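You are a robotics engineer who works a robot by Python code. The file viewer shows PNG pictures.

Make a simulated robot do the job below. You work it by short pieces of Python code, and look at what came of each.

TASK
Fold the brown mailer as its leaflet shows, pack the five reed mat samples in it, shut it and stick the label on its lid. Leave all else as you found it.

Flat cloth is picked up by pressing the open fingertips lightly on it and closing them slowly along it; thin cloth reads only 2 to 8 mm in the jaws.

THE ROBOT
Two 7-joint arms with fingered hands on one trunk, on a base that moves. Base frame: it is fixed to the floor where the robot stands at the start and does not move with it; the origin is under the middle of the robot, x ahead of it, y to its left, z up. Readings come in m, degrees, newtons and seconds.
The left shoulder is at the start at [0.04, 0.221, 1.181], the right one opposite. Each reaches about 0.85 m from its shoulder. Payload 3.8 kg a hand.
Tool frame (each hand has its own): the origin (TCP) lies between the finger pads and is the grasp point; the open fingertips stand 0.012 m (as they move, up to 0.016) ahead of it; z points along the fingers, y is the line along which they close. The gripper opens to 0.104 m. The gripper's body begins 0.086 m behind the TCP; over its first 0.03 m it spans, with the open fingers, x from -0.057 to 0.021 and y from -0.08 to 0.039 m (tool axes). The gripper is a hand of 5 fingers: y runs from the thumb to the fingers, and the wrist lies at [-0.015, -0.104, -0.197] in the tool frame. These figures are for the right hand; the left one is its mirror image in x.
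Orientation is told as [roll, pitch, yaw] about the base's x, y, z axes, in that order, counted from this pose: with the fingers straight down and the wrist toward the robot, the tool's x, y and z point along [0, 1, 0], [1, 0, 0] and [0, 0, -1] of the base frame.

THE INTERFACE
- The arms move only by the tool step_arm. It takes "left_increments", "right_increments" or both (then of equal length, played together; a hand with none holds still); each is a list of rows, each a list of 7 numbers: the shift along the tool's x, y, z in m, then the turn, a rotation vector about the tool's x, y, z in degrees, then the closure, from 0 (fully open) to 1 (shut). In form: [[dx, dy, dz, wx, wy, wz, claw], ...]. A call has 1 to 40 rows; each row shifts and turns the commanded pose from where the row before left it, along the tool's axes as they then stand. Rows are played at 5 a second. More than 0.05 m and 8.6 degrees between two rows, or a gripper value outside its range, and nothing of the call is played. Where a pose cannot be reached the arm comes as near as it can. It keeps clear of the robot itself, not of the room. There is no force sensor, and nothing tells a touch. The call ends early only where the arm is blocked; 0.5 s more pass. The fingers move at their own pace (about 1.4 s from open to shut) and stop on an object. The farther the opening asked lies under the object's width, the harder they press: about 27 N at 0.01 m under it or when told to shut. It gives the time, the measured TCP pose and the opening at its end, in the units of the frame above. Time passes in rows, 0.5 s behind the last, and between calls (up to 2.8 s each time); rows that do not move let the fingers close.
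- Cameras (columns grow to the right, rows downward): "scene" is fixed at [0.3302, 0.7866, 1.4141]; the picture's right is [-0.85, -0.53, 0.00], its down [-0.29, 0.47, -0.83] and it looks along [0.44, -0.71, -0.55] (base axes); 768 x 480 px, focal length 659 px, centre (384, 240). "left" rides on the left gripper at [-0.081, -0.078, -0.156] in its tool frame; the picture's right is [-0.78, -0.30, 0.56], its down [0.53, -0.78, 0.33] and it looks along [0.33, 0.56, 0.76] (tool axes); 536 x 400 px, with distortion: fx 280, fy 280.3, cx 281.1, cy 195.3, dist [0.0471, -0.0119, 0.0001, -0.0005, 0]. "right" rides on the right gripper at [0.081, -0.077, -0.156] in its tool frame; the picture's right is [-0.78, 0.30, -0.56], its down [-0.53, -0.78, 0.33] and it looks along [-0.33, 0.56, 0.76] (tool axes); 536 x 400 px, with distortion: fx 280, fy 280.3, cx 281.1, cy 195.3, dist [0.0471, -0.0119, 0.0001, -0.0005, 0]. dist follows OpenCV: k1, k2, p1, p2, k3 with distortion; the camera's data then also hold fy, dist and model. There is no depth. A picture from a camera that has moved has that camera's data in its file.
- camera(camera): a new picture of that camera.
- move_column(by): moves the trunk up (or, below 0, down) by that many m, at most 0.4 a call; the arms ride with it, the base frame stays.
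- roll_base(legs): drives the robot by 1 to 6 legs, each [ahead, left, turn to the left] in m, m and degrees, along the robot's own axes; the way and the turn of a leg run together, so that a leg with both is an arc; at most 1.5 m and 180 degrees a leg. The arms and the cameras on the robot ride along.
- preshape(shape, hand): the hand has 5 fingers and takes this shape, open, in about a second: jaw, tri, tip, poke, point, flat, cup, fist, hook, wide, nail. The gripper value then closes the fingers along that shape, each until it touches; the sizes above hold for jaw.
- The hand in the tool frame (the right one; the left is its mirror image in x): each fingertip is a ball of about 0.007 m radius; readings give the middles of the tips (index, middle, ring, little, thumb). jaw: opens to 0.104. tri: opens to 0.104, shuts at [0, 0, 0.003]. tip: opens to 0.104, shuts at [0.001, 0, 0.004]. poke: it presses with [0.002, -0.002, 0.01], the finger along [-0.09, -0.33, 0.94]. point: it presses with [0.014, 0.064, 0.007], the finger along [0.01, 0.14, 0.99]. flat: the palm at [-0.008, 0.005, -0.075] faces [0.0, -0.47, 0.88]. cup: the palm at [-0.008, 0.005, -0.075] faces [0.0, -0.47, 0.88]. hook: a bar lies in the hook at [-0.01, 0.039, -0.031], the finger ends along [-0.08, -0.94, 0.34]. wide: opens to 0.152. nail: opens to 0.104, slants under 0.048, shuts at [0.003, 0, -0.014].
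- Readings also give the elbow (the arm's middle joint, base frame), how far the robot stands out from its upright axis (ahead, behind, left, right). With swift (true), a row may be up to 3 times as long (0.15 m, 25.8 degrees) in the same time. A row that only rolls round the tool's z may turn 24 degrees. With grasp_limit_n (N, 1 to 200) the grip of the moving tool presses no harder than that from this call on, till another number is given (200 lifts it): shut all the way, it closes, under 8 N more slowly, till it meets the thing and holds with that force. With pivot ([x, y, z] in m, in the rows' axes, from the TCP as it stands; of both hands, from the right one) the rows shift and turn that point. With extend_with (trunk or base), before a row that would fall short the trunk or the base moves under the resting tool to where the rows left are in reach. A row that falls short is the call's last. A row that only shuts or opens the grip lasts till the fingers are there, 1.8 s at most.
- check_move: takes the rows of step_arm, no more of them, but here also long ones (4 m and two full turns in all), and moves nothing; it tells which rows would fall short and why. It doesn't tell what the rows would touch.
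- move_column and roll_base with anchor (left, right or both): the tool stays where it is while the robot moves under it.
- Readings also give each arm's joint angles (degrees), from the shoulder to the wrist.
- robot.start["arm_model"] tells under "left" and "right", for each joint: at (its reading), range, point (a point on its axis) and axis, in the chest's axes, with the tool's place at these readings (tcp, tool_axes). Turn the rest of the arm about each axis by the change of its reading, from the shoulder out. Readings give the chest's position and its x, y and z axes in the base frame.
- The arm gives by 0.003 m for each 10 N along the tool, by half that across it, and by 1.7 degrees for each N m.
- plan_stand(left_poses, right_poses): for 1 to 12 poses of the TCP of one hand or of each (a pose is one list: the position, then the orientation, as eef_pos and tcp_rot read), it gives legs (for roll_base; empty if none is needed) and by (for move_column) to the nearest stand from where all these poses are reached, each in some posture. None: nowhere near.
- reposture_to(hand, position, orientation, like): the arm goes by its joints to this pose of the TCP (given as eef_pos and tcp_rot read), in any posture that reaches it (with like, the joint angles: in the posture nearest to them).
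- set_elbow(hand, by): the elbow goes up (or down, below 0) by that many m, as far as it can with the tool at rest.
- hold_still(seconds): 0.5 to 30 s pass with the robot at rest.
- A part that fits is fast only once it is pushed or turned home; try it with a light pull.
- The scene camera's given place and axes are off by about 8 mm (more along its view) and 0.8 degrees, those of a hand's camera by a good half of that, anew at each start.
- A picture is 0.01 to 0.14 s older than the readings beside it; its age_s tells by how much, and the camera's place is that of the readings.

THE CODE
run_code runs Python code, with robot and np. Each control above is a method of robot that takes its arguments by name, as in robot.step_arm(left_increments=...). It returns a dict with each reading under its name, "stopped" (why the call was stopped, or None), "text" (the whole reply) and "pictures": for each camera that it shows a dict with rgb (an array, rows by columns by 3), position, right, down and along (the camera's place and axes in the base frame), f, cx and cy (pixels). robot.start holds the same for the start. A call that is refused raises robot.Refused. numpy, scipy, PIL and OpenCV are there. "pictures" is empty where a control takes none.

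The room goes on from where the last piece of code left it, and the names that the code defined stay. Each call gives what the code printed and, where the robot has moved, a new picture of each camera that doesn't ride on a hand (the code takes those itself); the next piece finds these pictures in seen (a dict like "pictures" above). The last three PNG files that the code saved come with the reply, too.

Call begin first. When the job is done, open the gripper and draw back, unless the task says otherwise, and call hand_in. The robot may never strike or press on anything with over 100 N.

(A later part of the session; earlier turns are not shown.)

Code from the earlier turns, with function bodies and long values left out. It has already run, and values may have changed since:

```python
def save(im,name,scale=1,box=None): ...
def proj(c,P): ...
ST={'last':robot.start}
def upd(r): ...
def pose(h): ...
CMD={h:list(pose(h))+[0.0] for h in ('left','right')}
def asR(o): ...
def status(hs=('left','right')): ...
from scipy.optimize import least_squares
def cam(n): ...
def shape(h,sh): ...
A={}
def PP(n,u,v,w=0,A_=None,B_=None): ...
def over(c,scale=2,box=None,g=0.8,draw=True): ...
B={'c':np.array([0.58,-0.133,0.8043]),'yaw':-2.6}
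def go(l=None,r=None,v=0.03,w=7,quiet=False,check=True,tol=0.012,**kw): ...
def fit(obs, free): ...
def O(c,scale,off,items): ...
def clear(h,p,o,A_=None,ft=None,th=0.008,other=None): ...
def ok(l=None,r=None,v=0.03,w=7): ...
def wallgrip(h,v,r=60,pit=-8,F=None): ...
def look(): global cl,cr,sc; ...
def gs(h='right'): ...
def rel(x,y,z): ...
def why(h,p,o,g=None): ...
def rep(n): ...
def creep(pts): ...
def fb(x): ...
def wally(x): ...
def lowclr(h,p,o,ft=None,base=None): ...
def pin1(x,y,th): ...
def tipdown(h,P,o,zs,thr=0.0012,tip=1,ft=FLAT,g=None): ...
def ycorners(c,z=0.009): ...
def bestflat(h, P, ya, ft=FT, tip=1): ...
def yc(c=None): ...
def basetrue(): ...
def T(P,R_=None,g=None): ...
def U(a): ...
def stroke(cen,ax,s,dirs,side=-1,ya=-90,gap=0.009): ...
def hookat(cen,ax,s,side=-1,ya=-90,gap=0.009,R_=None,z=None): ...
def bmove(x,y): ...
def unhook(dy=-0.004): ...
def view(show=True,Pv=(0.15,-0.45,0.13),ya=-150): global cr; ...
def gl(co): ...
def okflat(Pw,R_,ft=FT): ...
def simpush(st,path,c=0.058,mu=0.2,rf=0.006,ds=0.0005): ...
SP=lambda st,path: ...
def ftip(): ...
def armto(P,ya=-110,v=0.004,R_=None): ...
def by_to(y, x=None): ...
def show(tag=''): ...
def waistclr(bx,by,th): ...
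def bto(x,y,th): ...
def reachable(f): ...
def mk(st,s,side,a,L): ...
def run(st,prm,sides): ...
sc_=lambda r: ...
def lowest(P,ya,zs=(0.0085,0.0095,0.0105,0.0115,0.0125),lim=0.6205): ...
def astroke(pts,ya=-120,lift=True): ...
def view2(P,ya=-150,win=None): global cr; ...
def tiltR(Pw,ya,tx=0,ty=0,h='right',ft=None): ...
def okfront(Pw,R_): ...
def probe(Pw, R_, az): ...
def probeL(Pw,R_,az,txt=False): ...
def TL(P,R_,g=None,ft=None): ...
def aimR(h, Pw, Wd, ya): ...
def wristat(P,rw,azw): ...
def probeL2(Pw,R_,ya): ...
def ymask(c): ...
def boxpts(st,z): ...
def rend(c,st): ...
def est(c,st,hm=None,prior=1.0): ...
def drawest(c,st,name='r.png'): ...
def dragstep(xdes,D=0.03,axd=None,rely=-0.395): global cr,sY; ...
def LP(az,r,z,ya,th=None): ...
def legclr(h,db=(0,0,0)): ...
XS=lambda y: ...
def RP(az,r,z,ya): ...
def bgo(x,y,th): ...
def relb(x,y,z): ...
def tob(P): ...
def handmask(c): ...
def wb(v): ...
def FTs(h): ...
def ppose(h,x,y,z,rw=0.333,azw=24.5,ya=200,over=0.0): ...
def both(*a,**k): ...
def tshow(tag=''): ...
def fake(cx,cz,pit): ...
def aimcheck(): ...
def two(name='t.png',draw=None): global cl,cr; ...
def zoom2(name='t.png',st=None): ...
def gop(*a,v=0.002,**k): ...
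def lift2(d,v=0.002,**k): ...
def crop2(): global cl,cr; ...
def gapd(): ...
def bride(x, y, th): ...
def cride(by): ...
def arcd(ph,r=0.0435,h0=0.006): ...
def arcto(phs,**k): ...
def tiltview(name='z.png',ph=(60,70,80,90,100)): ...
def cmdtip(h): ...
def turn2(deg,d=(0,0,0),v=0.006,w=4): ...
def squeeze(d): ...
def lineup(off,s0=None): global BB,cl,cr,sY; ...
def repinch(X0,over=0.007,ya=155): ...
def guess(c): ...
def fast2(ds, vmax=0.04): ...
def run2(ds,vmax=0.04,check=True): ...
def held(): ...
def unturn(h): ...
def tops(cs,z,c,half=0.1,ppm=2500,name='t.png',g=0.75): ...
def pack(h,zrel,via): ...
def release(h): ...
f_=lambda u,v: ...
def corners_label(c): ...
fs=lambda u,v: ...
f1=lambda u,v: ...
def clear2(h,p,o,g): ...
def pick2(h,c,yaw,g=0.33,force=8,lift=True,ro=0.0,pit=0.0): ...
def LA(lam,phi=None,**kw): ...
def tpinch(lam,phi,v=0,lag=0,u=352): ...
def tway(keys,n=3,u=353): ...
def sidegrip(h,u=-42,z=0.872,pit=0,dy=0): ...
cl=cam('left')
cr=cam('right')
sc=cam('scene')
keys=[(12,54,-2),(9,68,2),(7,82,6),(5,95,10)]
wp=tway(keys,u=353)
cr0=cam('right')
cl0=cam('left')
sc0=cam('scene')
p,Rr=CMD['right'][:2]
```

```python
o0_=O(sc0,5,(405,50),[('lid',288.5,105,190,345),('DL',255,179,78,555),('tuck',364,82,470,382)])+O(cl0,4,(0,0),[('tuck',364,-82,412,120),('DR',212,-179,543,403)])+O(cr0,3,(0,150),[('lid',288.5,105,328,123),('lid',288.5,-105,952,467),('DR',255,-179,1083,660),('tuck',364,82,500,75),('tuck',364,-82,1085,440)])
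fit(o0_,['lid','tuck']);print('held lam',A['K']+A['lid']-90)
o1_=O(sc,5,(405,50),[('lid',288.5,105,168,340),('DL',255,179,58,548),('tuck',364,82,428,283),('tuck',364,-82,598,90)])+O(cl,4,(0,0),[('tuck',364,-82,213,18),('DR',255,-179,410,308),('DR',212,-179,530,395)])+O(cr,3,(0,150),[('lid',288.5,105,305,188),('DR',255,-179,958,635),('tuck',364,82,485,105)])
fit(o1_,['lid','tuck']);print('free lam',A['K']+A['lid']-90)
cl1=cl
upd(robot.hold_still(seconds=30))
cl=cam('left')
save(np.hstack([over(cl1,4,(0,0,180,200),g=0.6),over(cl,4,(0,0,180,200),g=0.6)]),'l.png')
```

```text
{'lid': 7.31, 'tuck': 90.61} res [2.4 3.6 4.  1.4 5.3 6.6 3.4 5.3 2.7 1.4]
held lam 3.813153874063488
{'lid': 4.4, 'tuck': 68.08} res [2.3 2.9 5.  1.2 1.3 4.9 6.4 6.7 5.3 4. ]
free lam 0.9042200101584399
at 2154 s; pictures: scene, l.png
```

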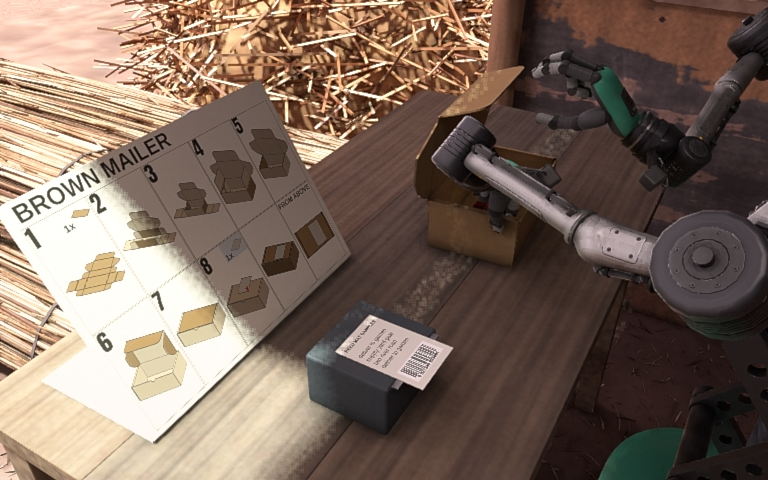

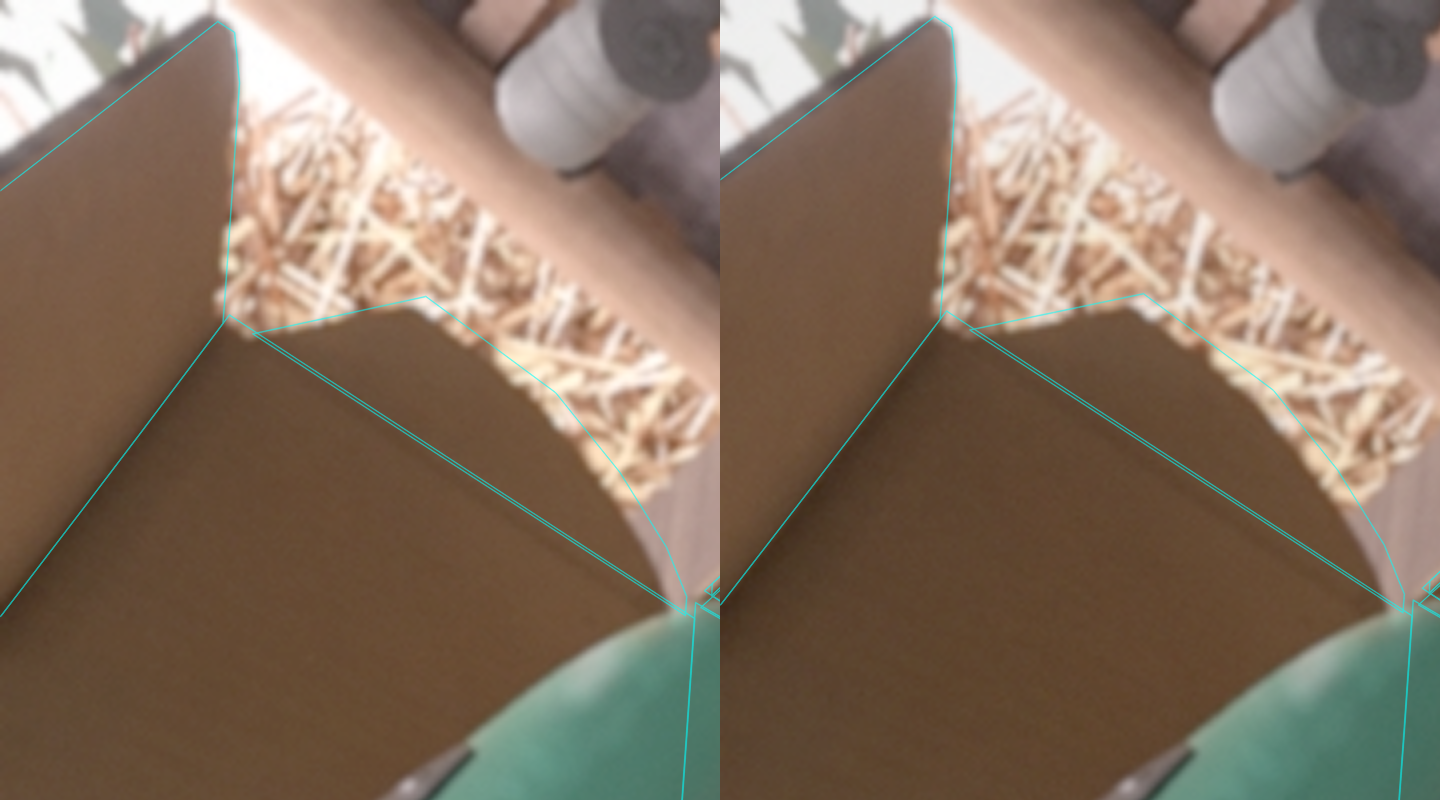

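```python
fit(o1_+O(sc,4.5,(420,50),[('SL',71,117,42,872),('SL',-71,117,418,972)]),['x','y','yaw','lid','tuck'])
lam=A['K']+A['lid']-90;print(lam)
p,o=tpinch(lam,A['tuck'],0,-2,353)
go(r=[(p-asR(o)[:,2]*0.035,o,None),(p,o,0.7)],v=0.012)
go(r=[(None,None,1.0)],grasp_limit_n=22);gs('right')
go(r=tway([(lam,A['tuck'],-2),(3,82,3),(4,94,8)],u=353),v=0.008,w=3)
upd(robot.hold_still(seconds=1));status(['right']);cr0=cam('right');cl0=cam('left');sc0=cam('scene')
for i in range(3):
    upd(robot.hold_still(seconds=30));status(['right'])
go(r=tway([(4,94,8),(4,82,4)],u=353),v=0.008,w=3)
go(r=[(None,None,0.45)]);gs('right')
p,Rr=CMD['right'][:2]
go(r=[(p-Rr[:,2]*0.05,None,None)],v=0.012)
cl=cam('left');cr=cam('right');sc=cam('scene')
save(np.hstack([over(sc0,5,(405,50,545,210),g=0.6,draw=False),over(sc,5,(405,50,545,210),g=0.6)]),'s.png')
save(np.hstack([over(cl0,4,(0,0,180,200),g=0.6,draw=False),over(cl,4,(0,0,180,200),g=0.6)]),'l.png')
save(np.vstack([over(cr0,3,(0,150,400,400),g=0.55,draw=False),over(cr,3,(0,150,400,400),g=0.55)]),'r.png')
```

```text
{'x': 68.6, 'y': -13.58, 'yaw': 6.08, 'lid': 6.11, 'tuck': 66.49} res [1.4 2.2 4.7 1.6 2.5 1.6 4.5 5.7 3.6 3.6 0.8 0.6]
2.6072087712148715
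right [ 0.6966 -0.1357  1.0453] [0.0, -71.3, 6.0] w 0.0359 err [ 0.0016 -0.0009 -0.0013] rot err 0.2 J [49.2, 30.2, -89.2, 104.8, -63.3, -76.6, 105.3]
right [ 0.6968 -0.1353  1.0453] [0.0, -71.2, 6.0] w 0.0 err [ 0.0018 -0.0005 -0.0013] rot err 0.1 J [49.2, 30.2, -89.2, 104.8, -63.2, -76.5, 105.3]
w 0.0000 tips [[8.6, 6.2, 3.9], [-9.0, 5.1, 4.2], [-0.5, -7.8, 2.6]] z [1.0499 1.0488 1.0371] t 2157.5
right [ 0.6877 -0.1355  1.0173] [-173.8, -89.8, 179.7] w 0.0 err [0.0001 0.0001 0.0005] rot err 0.3 J [46.3, 22.3, -95.6, 83.5, -85.7, -88.1, 122.7]
right [ 0.6877 -0.1355  1.0171] [-175.7, -89.7, -178.4] w 0.0 err [0.0001 0.0001 0.0003] rot err 0.4 J [46.3, 22.3, -95.6, 83.5, -85.7, -88.1, 122.7]
right [ 0.6893 -0.1364  1.0176] [146.9, -90.1, -140.8] w 0.0 err [ 0.0017 -0.0008  0.0008] rot err 0.1 J [46.3, 22.3, -95.5, 83.6, -85.5, -87.9, 122.7]
right [ 0.6892 -0.136   1.0176] [-98.8, -89.9, 104.9] w 0.0 err [ 0.0016 -0.0004  0.0008] rot err 0.1 J [46.3, 22.4, -95.6, 83.7, -85.6, -87.8, 122.7]
right [ 0.6891 -0.1361  1.0176] [-112.0, -90.0, 118.1] w 0.0 err [ 0.0015 -0.0005  0.0008] rot err 0.0 J [46.3, 22.3, -95.5, 83.6, -85.6, -87.9, 122.7]
right [ 0.6885 -0.1358  1.0295] [0.2, -81.8, 5.7] w 0.0 err [ 0.0008 -0.0002 -0.0008] rot err 0.3 J [46.9, 26.8, -93.0, 94.6, -77.5, -82.1, 115.3]
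right [ 0.6885 -0.1356  1.0295] [1.3, -82.0, 4.9] w 0.0566 err [ 0.0008 -0.     -0.0008] rot err 0.2 J [46.9, 26.6, -93.0, 94.4, -77.7, -82.2, 115.4]
w 0.0566 tips [[7.9, 35.1, 4.1], [-7.5, 36.2, 4.6], [0.1, -37.1, 3.2]] z [1.0637 1.0647 0.9923] t 2253.7
right [ 0.6395 -0.1411  1.0358] [1.3, -81.8, 4.8] w 0.0568 err [ 0.001  -0.0003 -0.0014] rot err 0.3 J [44.7, 30.4, -95.5, 104.0, -79.8, -86.5, 110.2]
at 2255 s; pictures: scene, s.png, l.png, r.png
```

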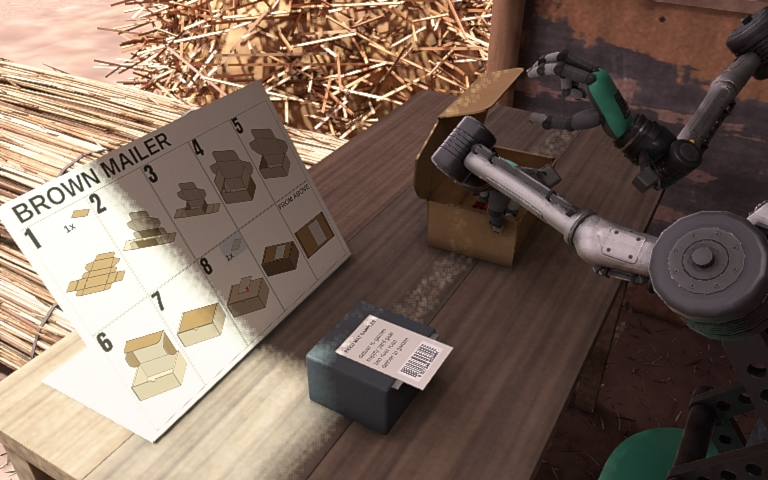

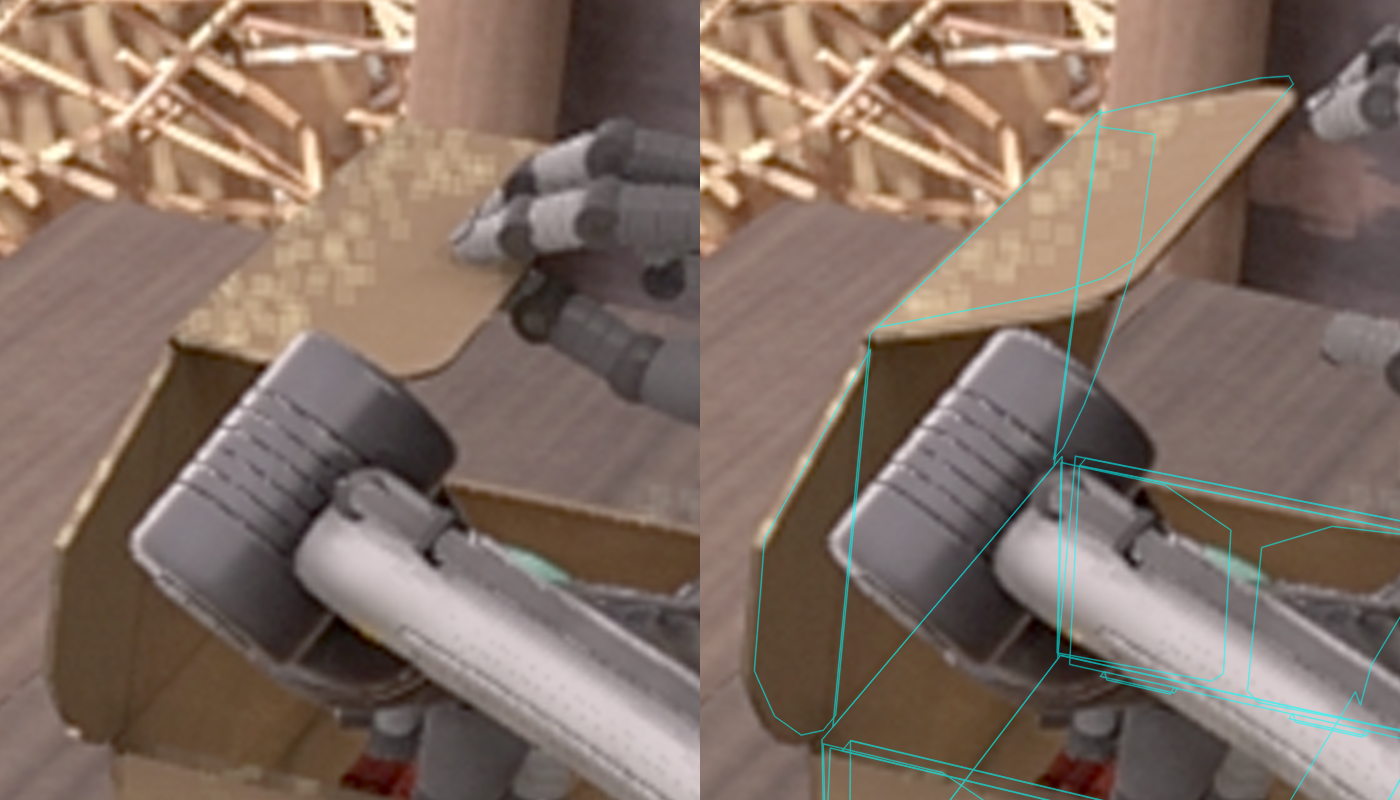

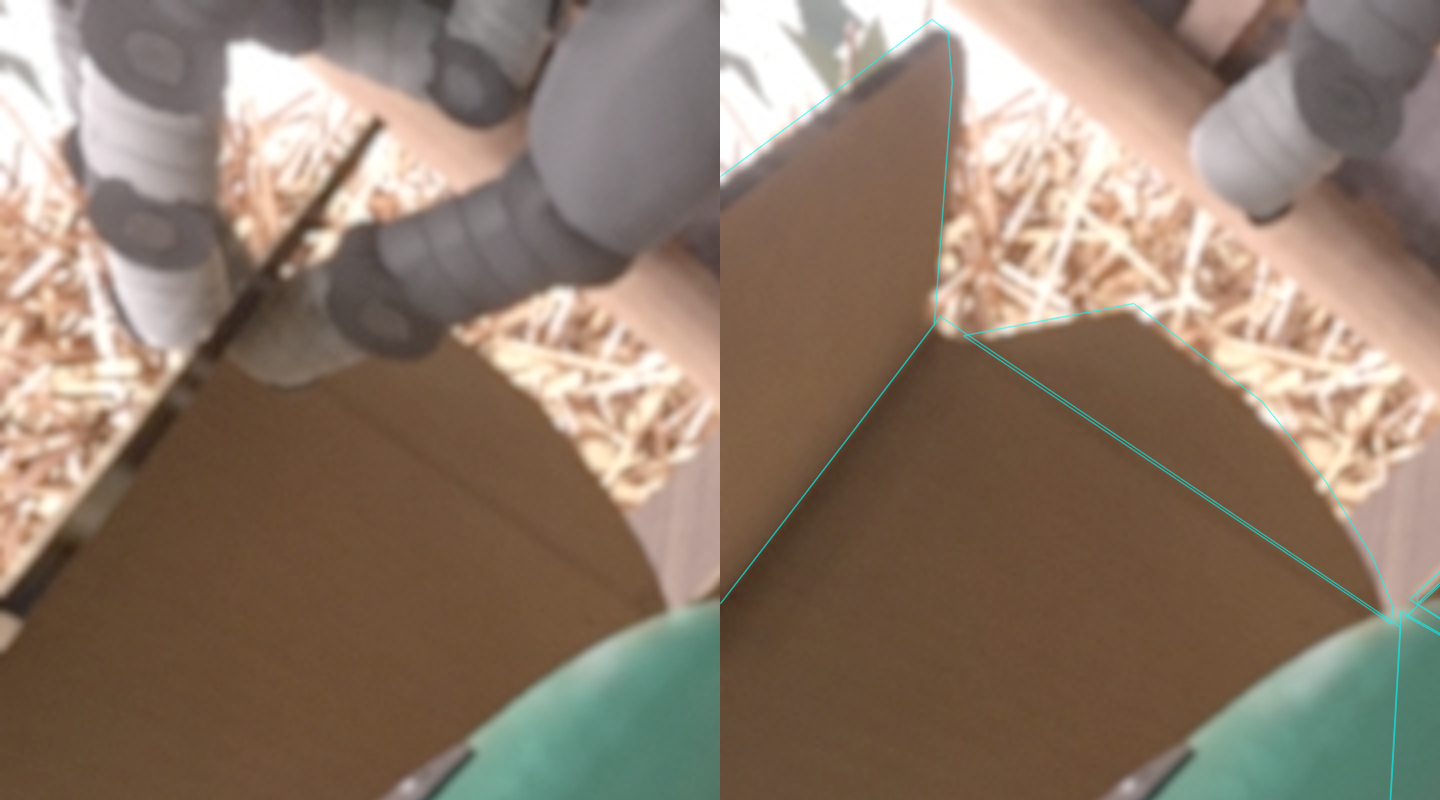

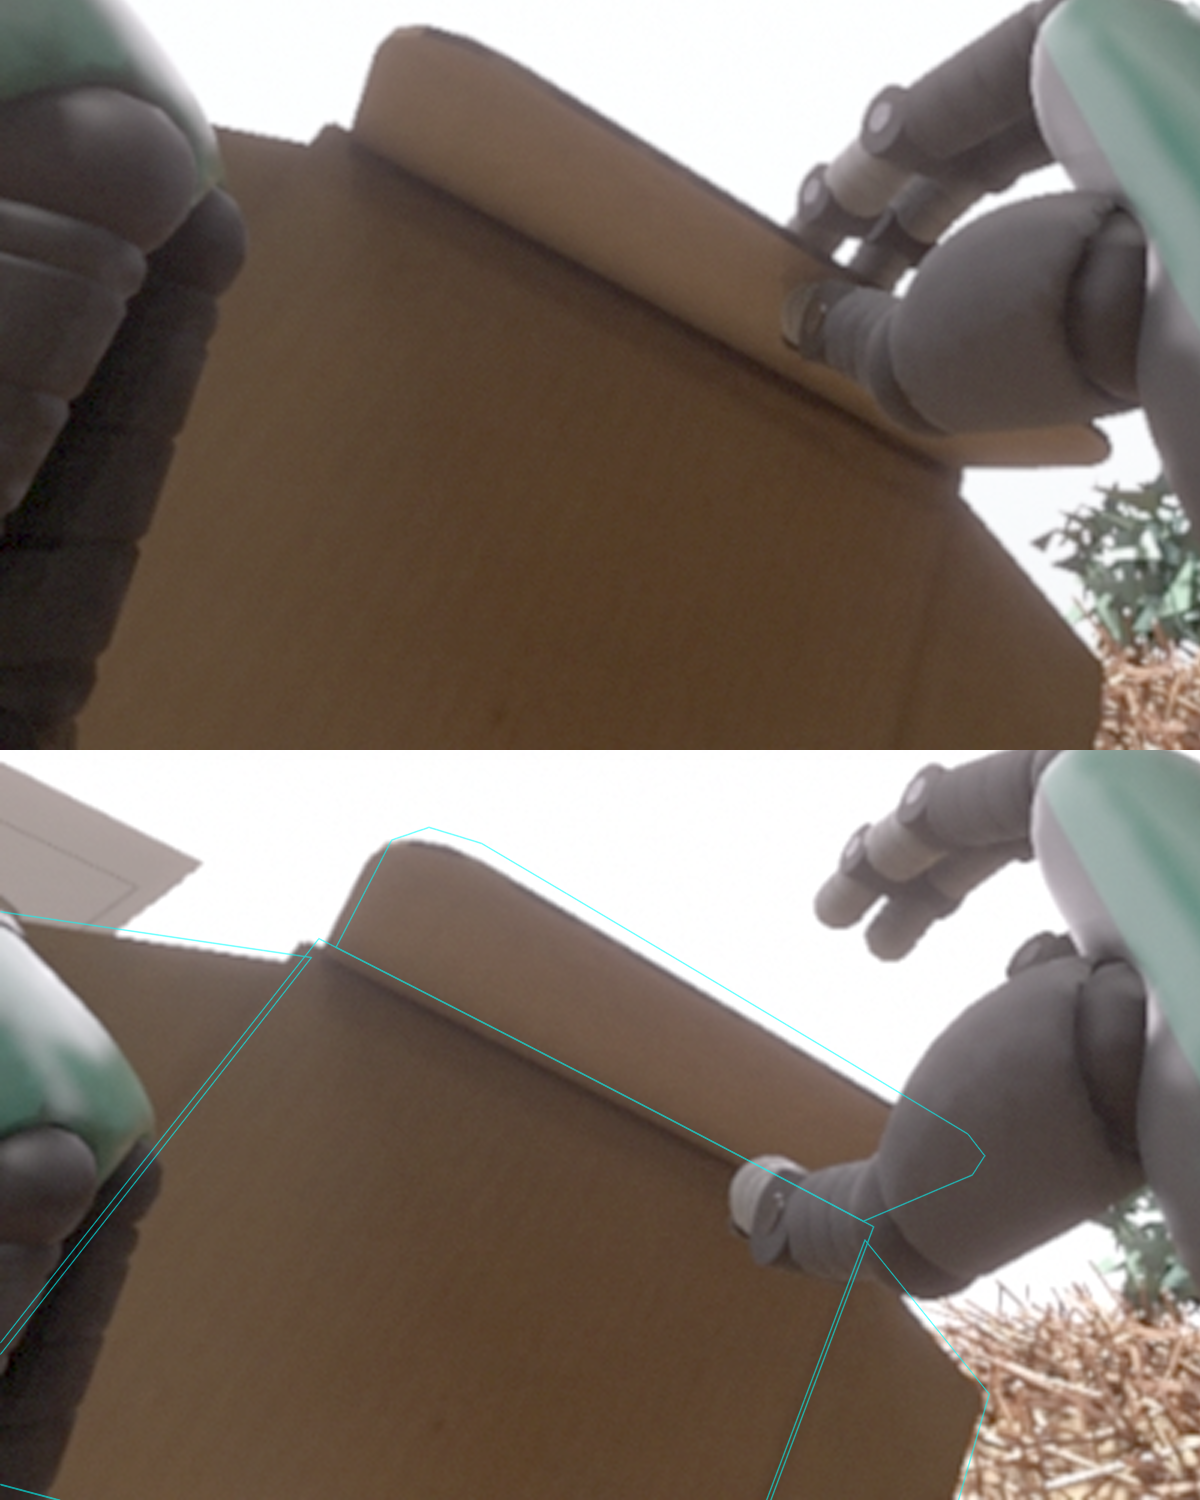

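```python
A.update(LA(2,70))
wp=[([0.60,-0.22,1.06],[20,-50,5],None),([0.60,-0.36,1.03],[55,-10,5],None)]
print(ok(r=wp));go(r=wp)
shape('right','poke');print(ST['last']['right_fingertips']);PK=np.array(ST['last']['right_fingertips'])
go(l=[(CMD['left'][0]+[0,0,0.003],None,None)]);go(l=[(None,None,0.6)])
go(l=[(CMD['left'][0]+[0,0,0.055],None,None)],v=0.012)
p,o=wallgrip('left',-30,r=66);print(p,o,clear('left',p,o,th=0.03,other=pose('right')))
wp=[([0.585,-0.04,0.945],[0,-10,-45],None),(p+[-0.01,0,0.06],[0,-8,B['yaw']],None)]
print(ok(l=wp));go(l=wp)
print(ST['last']['left_elbow'],ST['last']['right_elbow'])
look()
```

```text
True
right [ 0.6006 -0.3617  1.0293] [55.1, -9.6, 5.0] w 0.0568 err [ 0.0006 -0.0017 -0.0007] rot err 0.4 J [-45.4, 89.2, 20.3, 115.1, -6.8, 20.5, 135.2]
[[0.0023, 0.0046, 0.0039], [-0.0093, -0.0036, -0.0409], [-0.0247, -0.0073, -0.0526], [-0.0381, -0.0076, -0.0548], [0.0098, 0.0011, -0.0388]]
left [ 0.6284 -0.0194  0.8763] [-0.1, -9.6, -87.0] w 0.0083 err [0.0002 0.0017 0.0003] rot err 0.4 J [29.9, 36.2, -35.6, 86.9, 86.5, -71.1, -67.8]
left [ 0.6276 -0.0205  0.8767] [-0.1, -9.7, -87.1] w 0.0428 err [-0.0006  0.0006  0.0007] rot err 0.3 J [29.9, 36.2, -35.5, 86.8, 86.6, -71.1, -67.9]
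left [ 0.6287 -0.0213  0.9306] [0.0, -9.7, -87.1] w 0.0428 err [ 0.0005 -0.0002 -0.0004] rot err 0.3 J [32.6, 38.6, -33.6, 93.0, 87.8, -75.0, -61.2]
[ 0.6199 -0.173   0.8703] [0, -8, -4.915209712344141] ring2/F:12 ring3/F:12 index3/F:17 thumb3/F:19 middle3/F:21 little2/F:23 little3/F:23
True
left [ 0.6103 -0.1734  0.9293] [-0.1, -8.1, 6.1] w 0.0428 err [ 0.0004 -0.0004 -0.001 ] rot err 0.1 J [22.4, 6.6, -53.1, 108.7, -18.2, -91.8, 56.5]
[0.3119, 0.092, 0.9993] [0.22, -0.6521, 1.2524]
at 2269 s; pictures: scene, l.png, r.png, s.png
```

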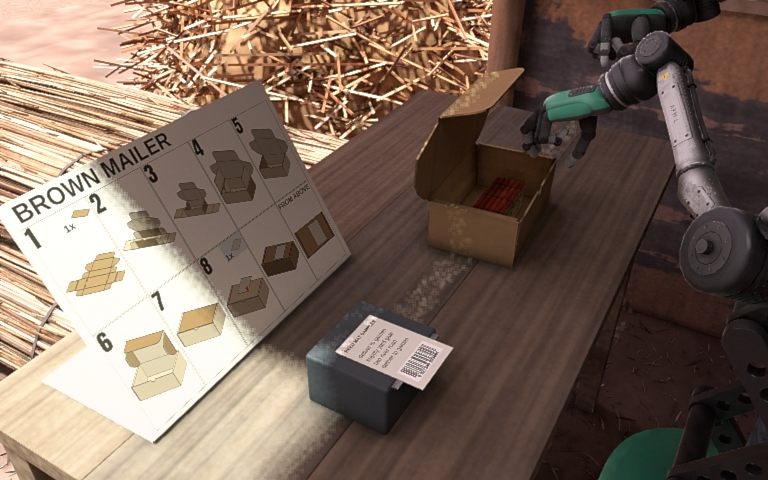

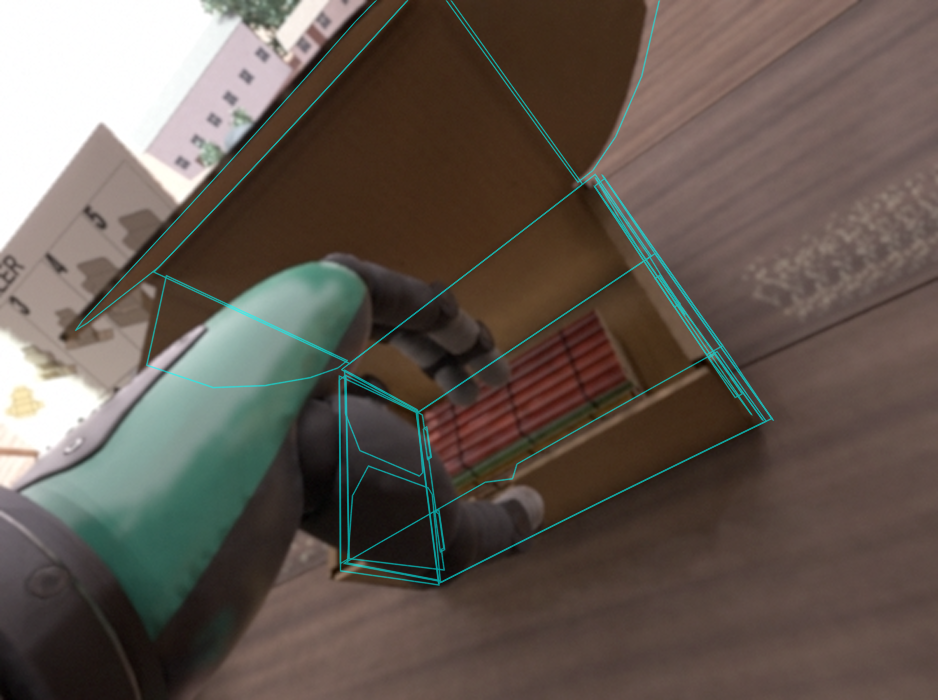

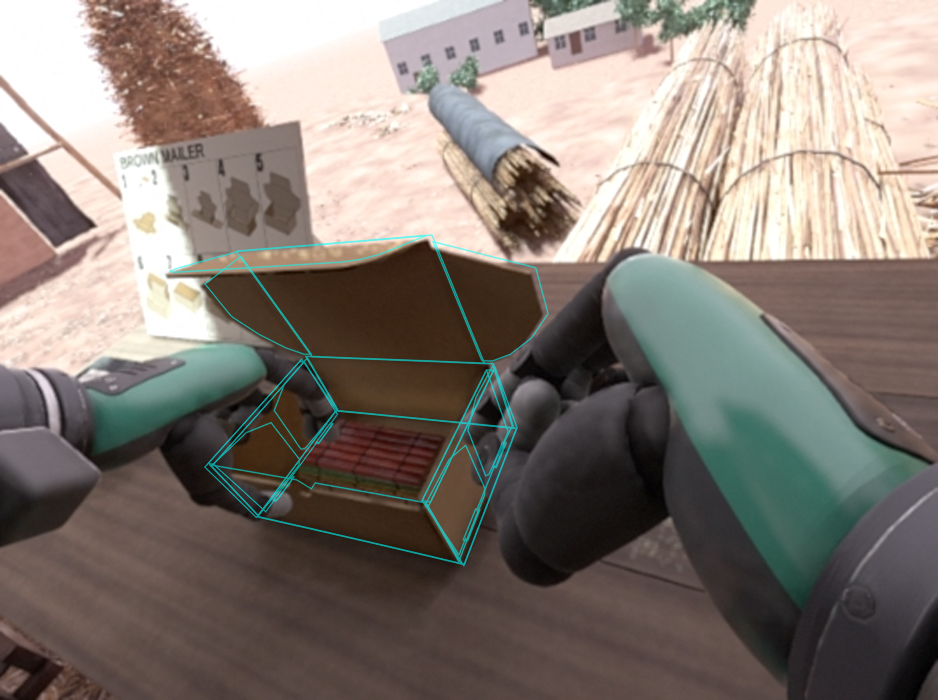

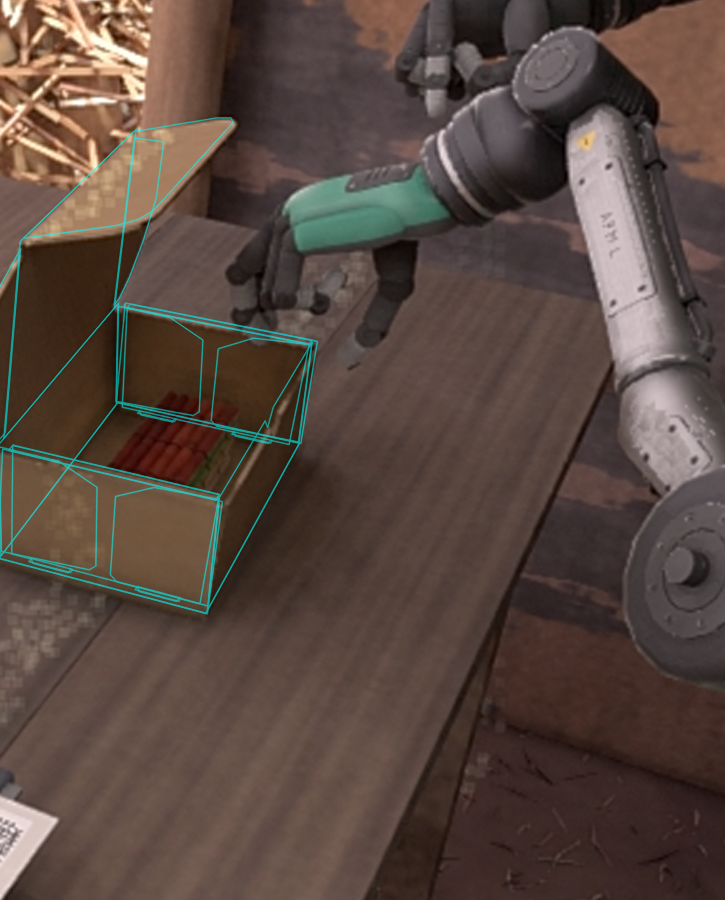

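```python
save(over(cr,5,(85,120,325,335),g=0.55,draw=False),'r.png');save(over(sc,5,(405,55,575,280),g=0.55,draw=False),'s.png');save(over(cl,2.6,(0,0,480,370),g=0.55,draw=False),'l.png')
```

```text
at 2269 s; pictures: r.png, s.png, l.png
```

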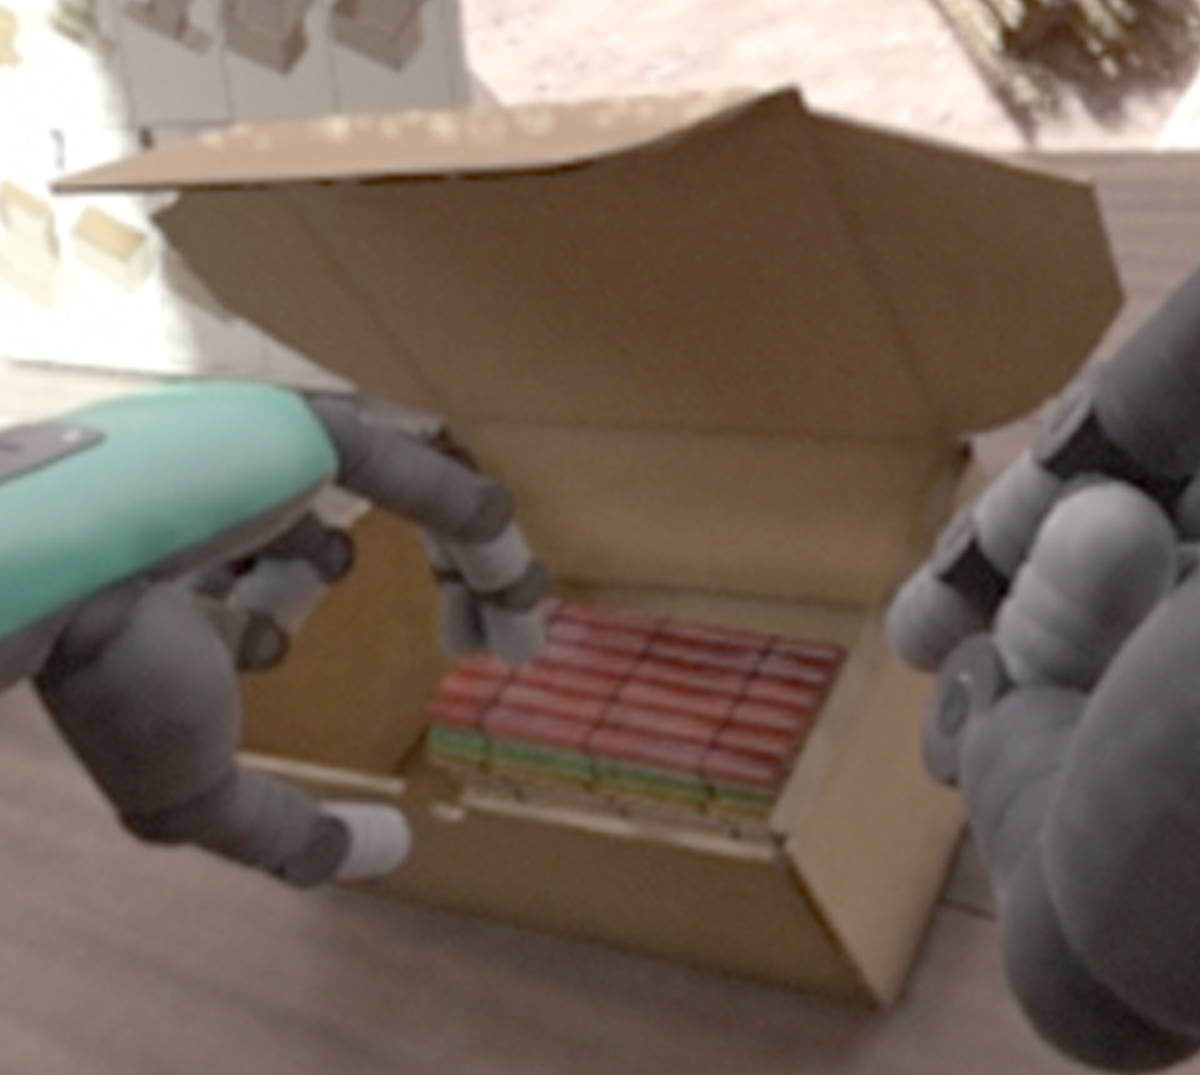

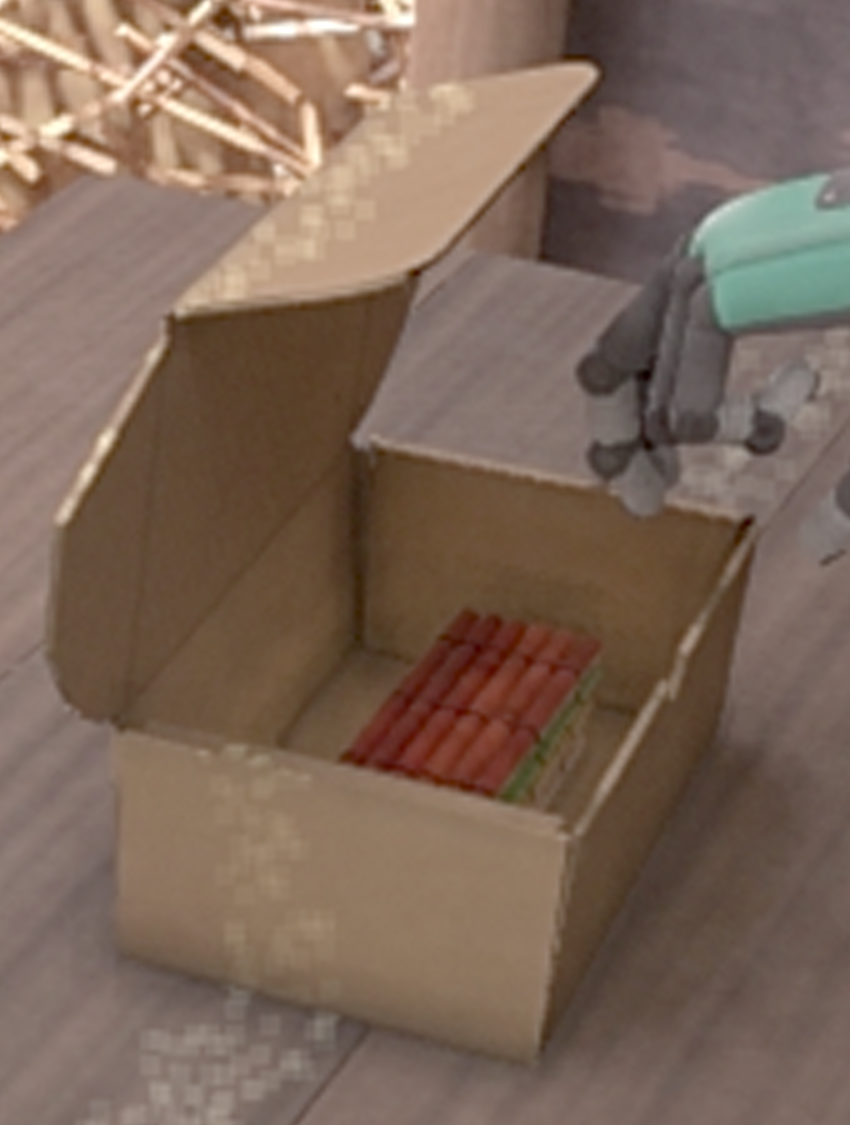

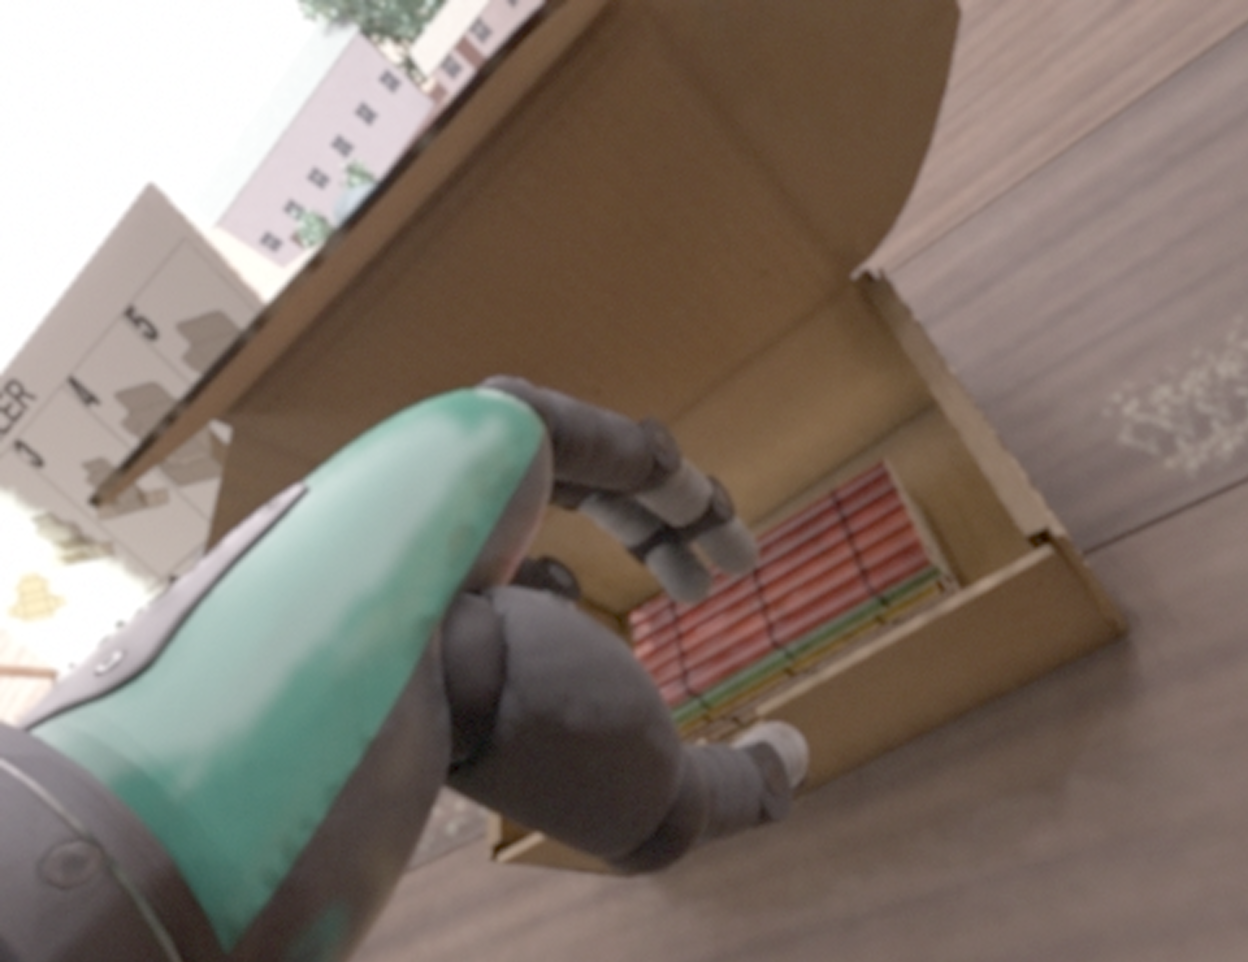

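```python
def O2(c,scale,off,items): return [(c,n,u,v,w,(px+0.5)/scale-0.5+off[0],(py+0.5)/scale-0.5+off[1]) for n,u,v,w,px,py in items]
def fit2(obs,free):
    def get(k): return B['c']['xyz'.index(k)]*100 if k in('x','y','z') else (B.get(k,0) if k in('yaw','pitch','roll') else A.get(k,0))
    def put(x):
        for k,v in zip(free,x):
            if k in('x','y','z'): B['c']['xyz'.index(k)]=v/100
            elif k in('yaw','pitch','roll'): B[k]=float(v)
            else: A[k]=float(v)
    def f(x):
        put(x);return np.ravel([proj(c,PP(n,u,v,w))-[px,py] for c,n,u,v,w,px,py in obs])
    s_=least_squares(f,[get(k) for k in free],loss='soft_l1',f_scale=1.5);r_=f(s_.x)
    print({k:round(float(v),2) for k,v in zip(free,s_.x)},'lam %.1f'%(A['K']+A['lid']-90),'res',np.linalg.norm(r_.reshape(-1,2),axis=1).round(1));return r_.reshape(-1,2)
oR=O2(cr,5,(85,120),[('lid',288.5,-105,-1,797,88),('DR',255,-179,-1,1092,183),('DR',212,-179,-1,1124,297),('DL',255,179,0,153,217),('tuck',364,82,-1,55,187),('SR',-71,-117,-2,885,1008),('SR',-71,-200,-2,788,835),('SR',71,-200,-2,973,447),('F',-153,-114,-1,775,853),('F',-143,0,-1,450,812)])
oS=O2(sc,5,(405,55),[('lid',288.5,105,-1,168,316),('DL',255,179,-1,58,522),('DL',212,179,-1,48,650),('tuck',364,-82,-1,598,72),('SL',71,117,-2,118,948),('SL',-71,117,-2,537,1065),('SL',-71,200,-2,566,836),('SL',71,200,-2,118,735),('F',-153,114,-1,580,833),('F',-153,-114,-1,750,527),('F',-143,0,-1,673,697),('lid',153.5,-105,0,353,443)])
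oL=O2(cl,2.6,(0,0),[('DR',212,-179,0,960,12),('lid',153.5,-105,0,853,276),('SR',71,-200,-2,885,272),('SR',-71,-200,-2,1062,530),('SR',-71,-117,-2,1128,632),('F',-153,-114,-1,1050,548),('F',-153,114,-1,497,855),('tuck',359,94,-1,93,502),('lid',288.5,105,0,218,420)])
r_=fit2(oR+oS+oL,['x','y','z','yaw','F','K','lid','tuck'])
print(r_.round(1).T)
for o_ in (oR,oS,oL): fit2(o_,['x','y','yaw','F','K','lid'])
r_=fit2(oR+oS+oL,['x','y','yaw','F','K','lid','tuck'])
```

```text
{'x': 68.57, 'y': -12.99, 'z': 80.43, 'yaw': 6.1, 'F': 88.36, 'K': 85.39, 'lid': 8.85, 'tuck': 67.22} lam 4.2 res [2.9 3.4 0.8 1.5 2.3 1.  2.  1.1 2.3 2.3 0.7 0.5 1.5 0.7 1.9 1.2 1.4 0.3 1.4 2.4 1.6 2.1 1.6 1.6 2.6 1.9 3.6 1.7 1.4 1.6 0.4]
[[-2.1 -1.8 -0.6 -1.4 -1.9  0.6 -0.6  1.1 -2.2 -2.  -0.6 -0.5 -1.3 -0.7 -1.6 -1.2 -1.1  0.2 -1.4  1.8 -0.9 -2.   1.1 -0.4  0.3  1.9  3.3  1.6  1.3
   0.2  0.3]
 [-1.9 -2.9 -0.5 -0.3 -1.3  0.7  2.   0.1 -0.5 -1.   0.2  0.2  0.7  0.1  0.9  0.   0.8 -0.3  0.2 -1.6 -1.3  0.6  1.2  1.6 -2.6  0.1 -1.5 -0.6  0.4
   1.6 -0.3]]
{'x': 68.79, 'y': -13.15, 'yaw': 5.54, 'F': 87.51, 'K': 85.41, 'lid': 10.29} lam 5.7 res [1.5 1.9 1.  0.6 0.9 1.6 1.6 2.7 1.6 1.8]
{'x': 68.45, 'y': -13.09, 'yaw': 6.0, 'F': 88.58, 'K': 86.01, 'lid': 7.66} lam 3.7 res [0.1 0.4 0.6 0.5 1.1 0.4 0.8 1.2 0.7 3.1 1.4 0.9]
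{'x': 68.64, 'y': -12.88, 'yaw': 5.87, 'F': 88.22, 'K': 85.05, 'lid': 9.06} lam 4.1 res [1.6 2.  2.3 0.8 2.1 0.2 0.5 0.4 1.3]
{'x': 68.57, 'y': -12.99, 'yaw': 6.1, 'F': 88.36, 'K': 85.39, 'lid': 8.85, 'tuck': 67.22} lam 4.2 res [2.9 3.4 0.8 1.5 2.3 1.  2.  1.1 2.3 2.3 0.7 0.5 1.5 0.7 1.9 1.2 1.4 0.3 1.4 2.4 1.6 2.1 1.6 1.6 2.6 1.9 3.6 1.7 1.4 1.6 0.4]
at 2269 s; pictures: none, as the robot has not moved
```

```python
def fgrip(h,v,r=67,pit=-8): return PP('F',-70-r,v,-1.2),[0,pit,B['yaw']]
p,o=fgrip('left',-30)
go(l=[(p+[-0.005,0,0.04],o,0.65),(p+[0.001,0,0.002],o,0.75)],v=0.012)
go(l=[(None,None,1.0)],grasp_limit_n=22);gs('left')
B0=dict(B,c=B['c'].copy())
B['c'][:2]=[0.655,-0.137];B['yaw']=0
p,o=fgrip('left',-30)
go(l=[(p+[0.001,0,0.003],o,None)],v=0.006,w=1.5)
go(l=[(p+[0.001,0,-0.005],o,None)],v=0.004);gs('left')
look()
```

```text
left [ 0.6151 -0.168   0.8722] [-0.1, -8.0, 6.1] w 0.0265 err [-0.0021 -0.0005 -0.0011] rot err 0.1 J [19.5, 8.2, -53.6, 101.9, -19.9, -82.8, 60.1]
left [ 0.6152 -0.1678  0.8721] [-0.2, -8.0, 6.1] w 0.0 err [-0.002  -0.0003 -0.0012] rot err 0.2 J [19.5, 8.2, -53.6, 101.9, -19.9, -82.8, 60.1]
w 0.0000 tips [[-10.2, 4.8, 4.5], [7.1, 4.9, 3.2], [-1.1, -7.0, 1.8]] z [0.8683 0.8696 0.8693] t 2272.3
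left [ 0.5821 -0.1658  0.8742] [-0.2, -8.2, 0.2] w 0.0 err [-0.0008  0.0012 -0.0001] rot err 0.3 J [16.6, 13.4, -56.3, 109.7, -18.5, -81.9, 58.2]
left [ 0.5815 -0.1675  0.8715] [-0.1, -8.6, 0.4] w 0.0 err [-0.0014 -0.0005  0.0052] rot err 0.7 J [16.4, 13.3, -56.3, 109.1, -18.9, -81.2, 58.6]
w 0.0000 tips [[-9.1, 4.9, 4.7], [7.1, 4.9, 3.2], [-1.1, -7.0, 1.8]] z [0.8676 0.8691 0.8687] t 2274.6
at 2275 s; pictures: scene, l.png, r.png, s.png
```

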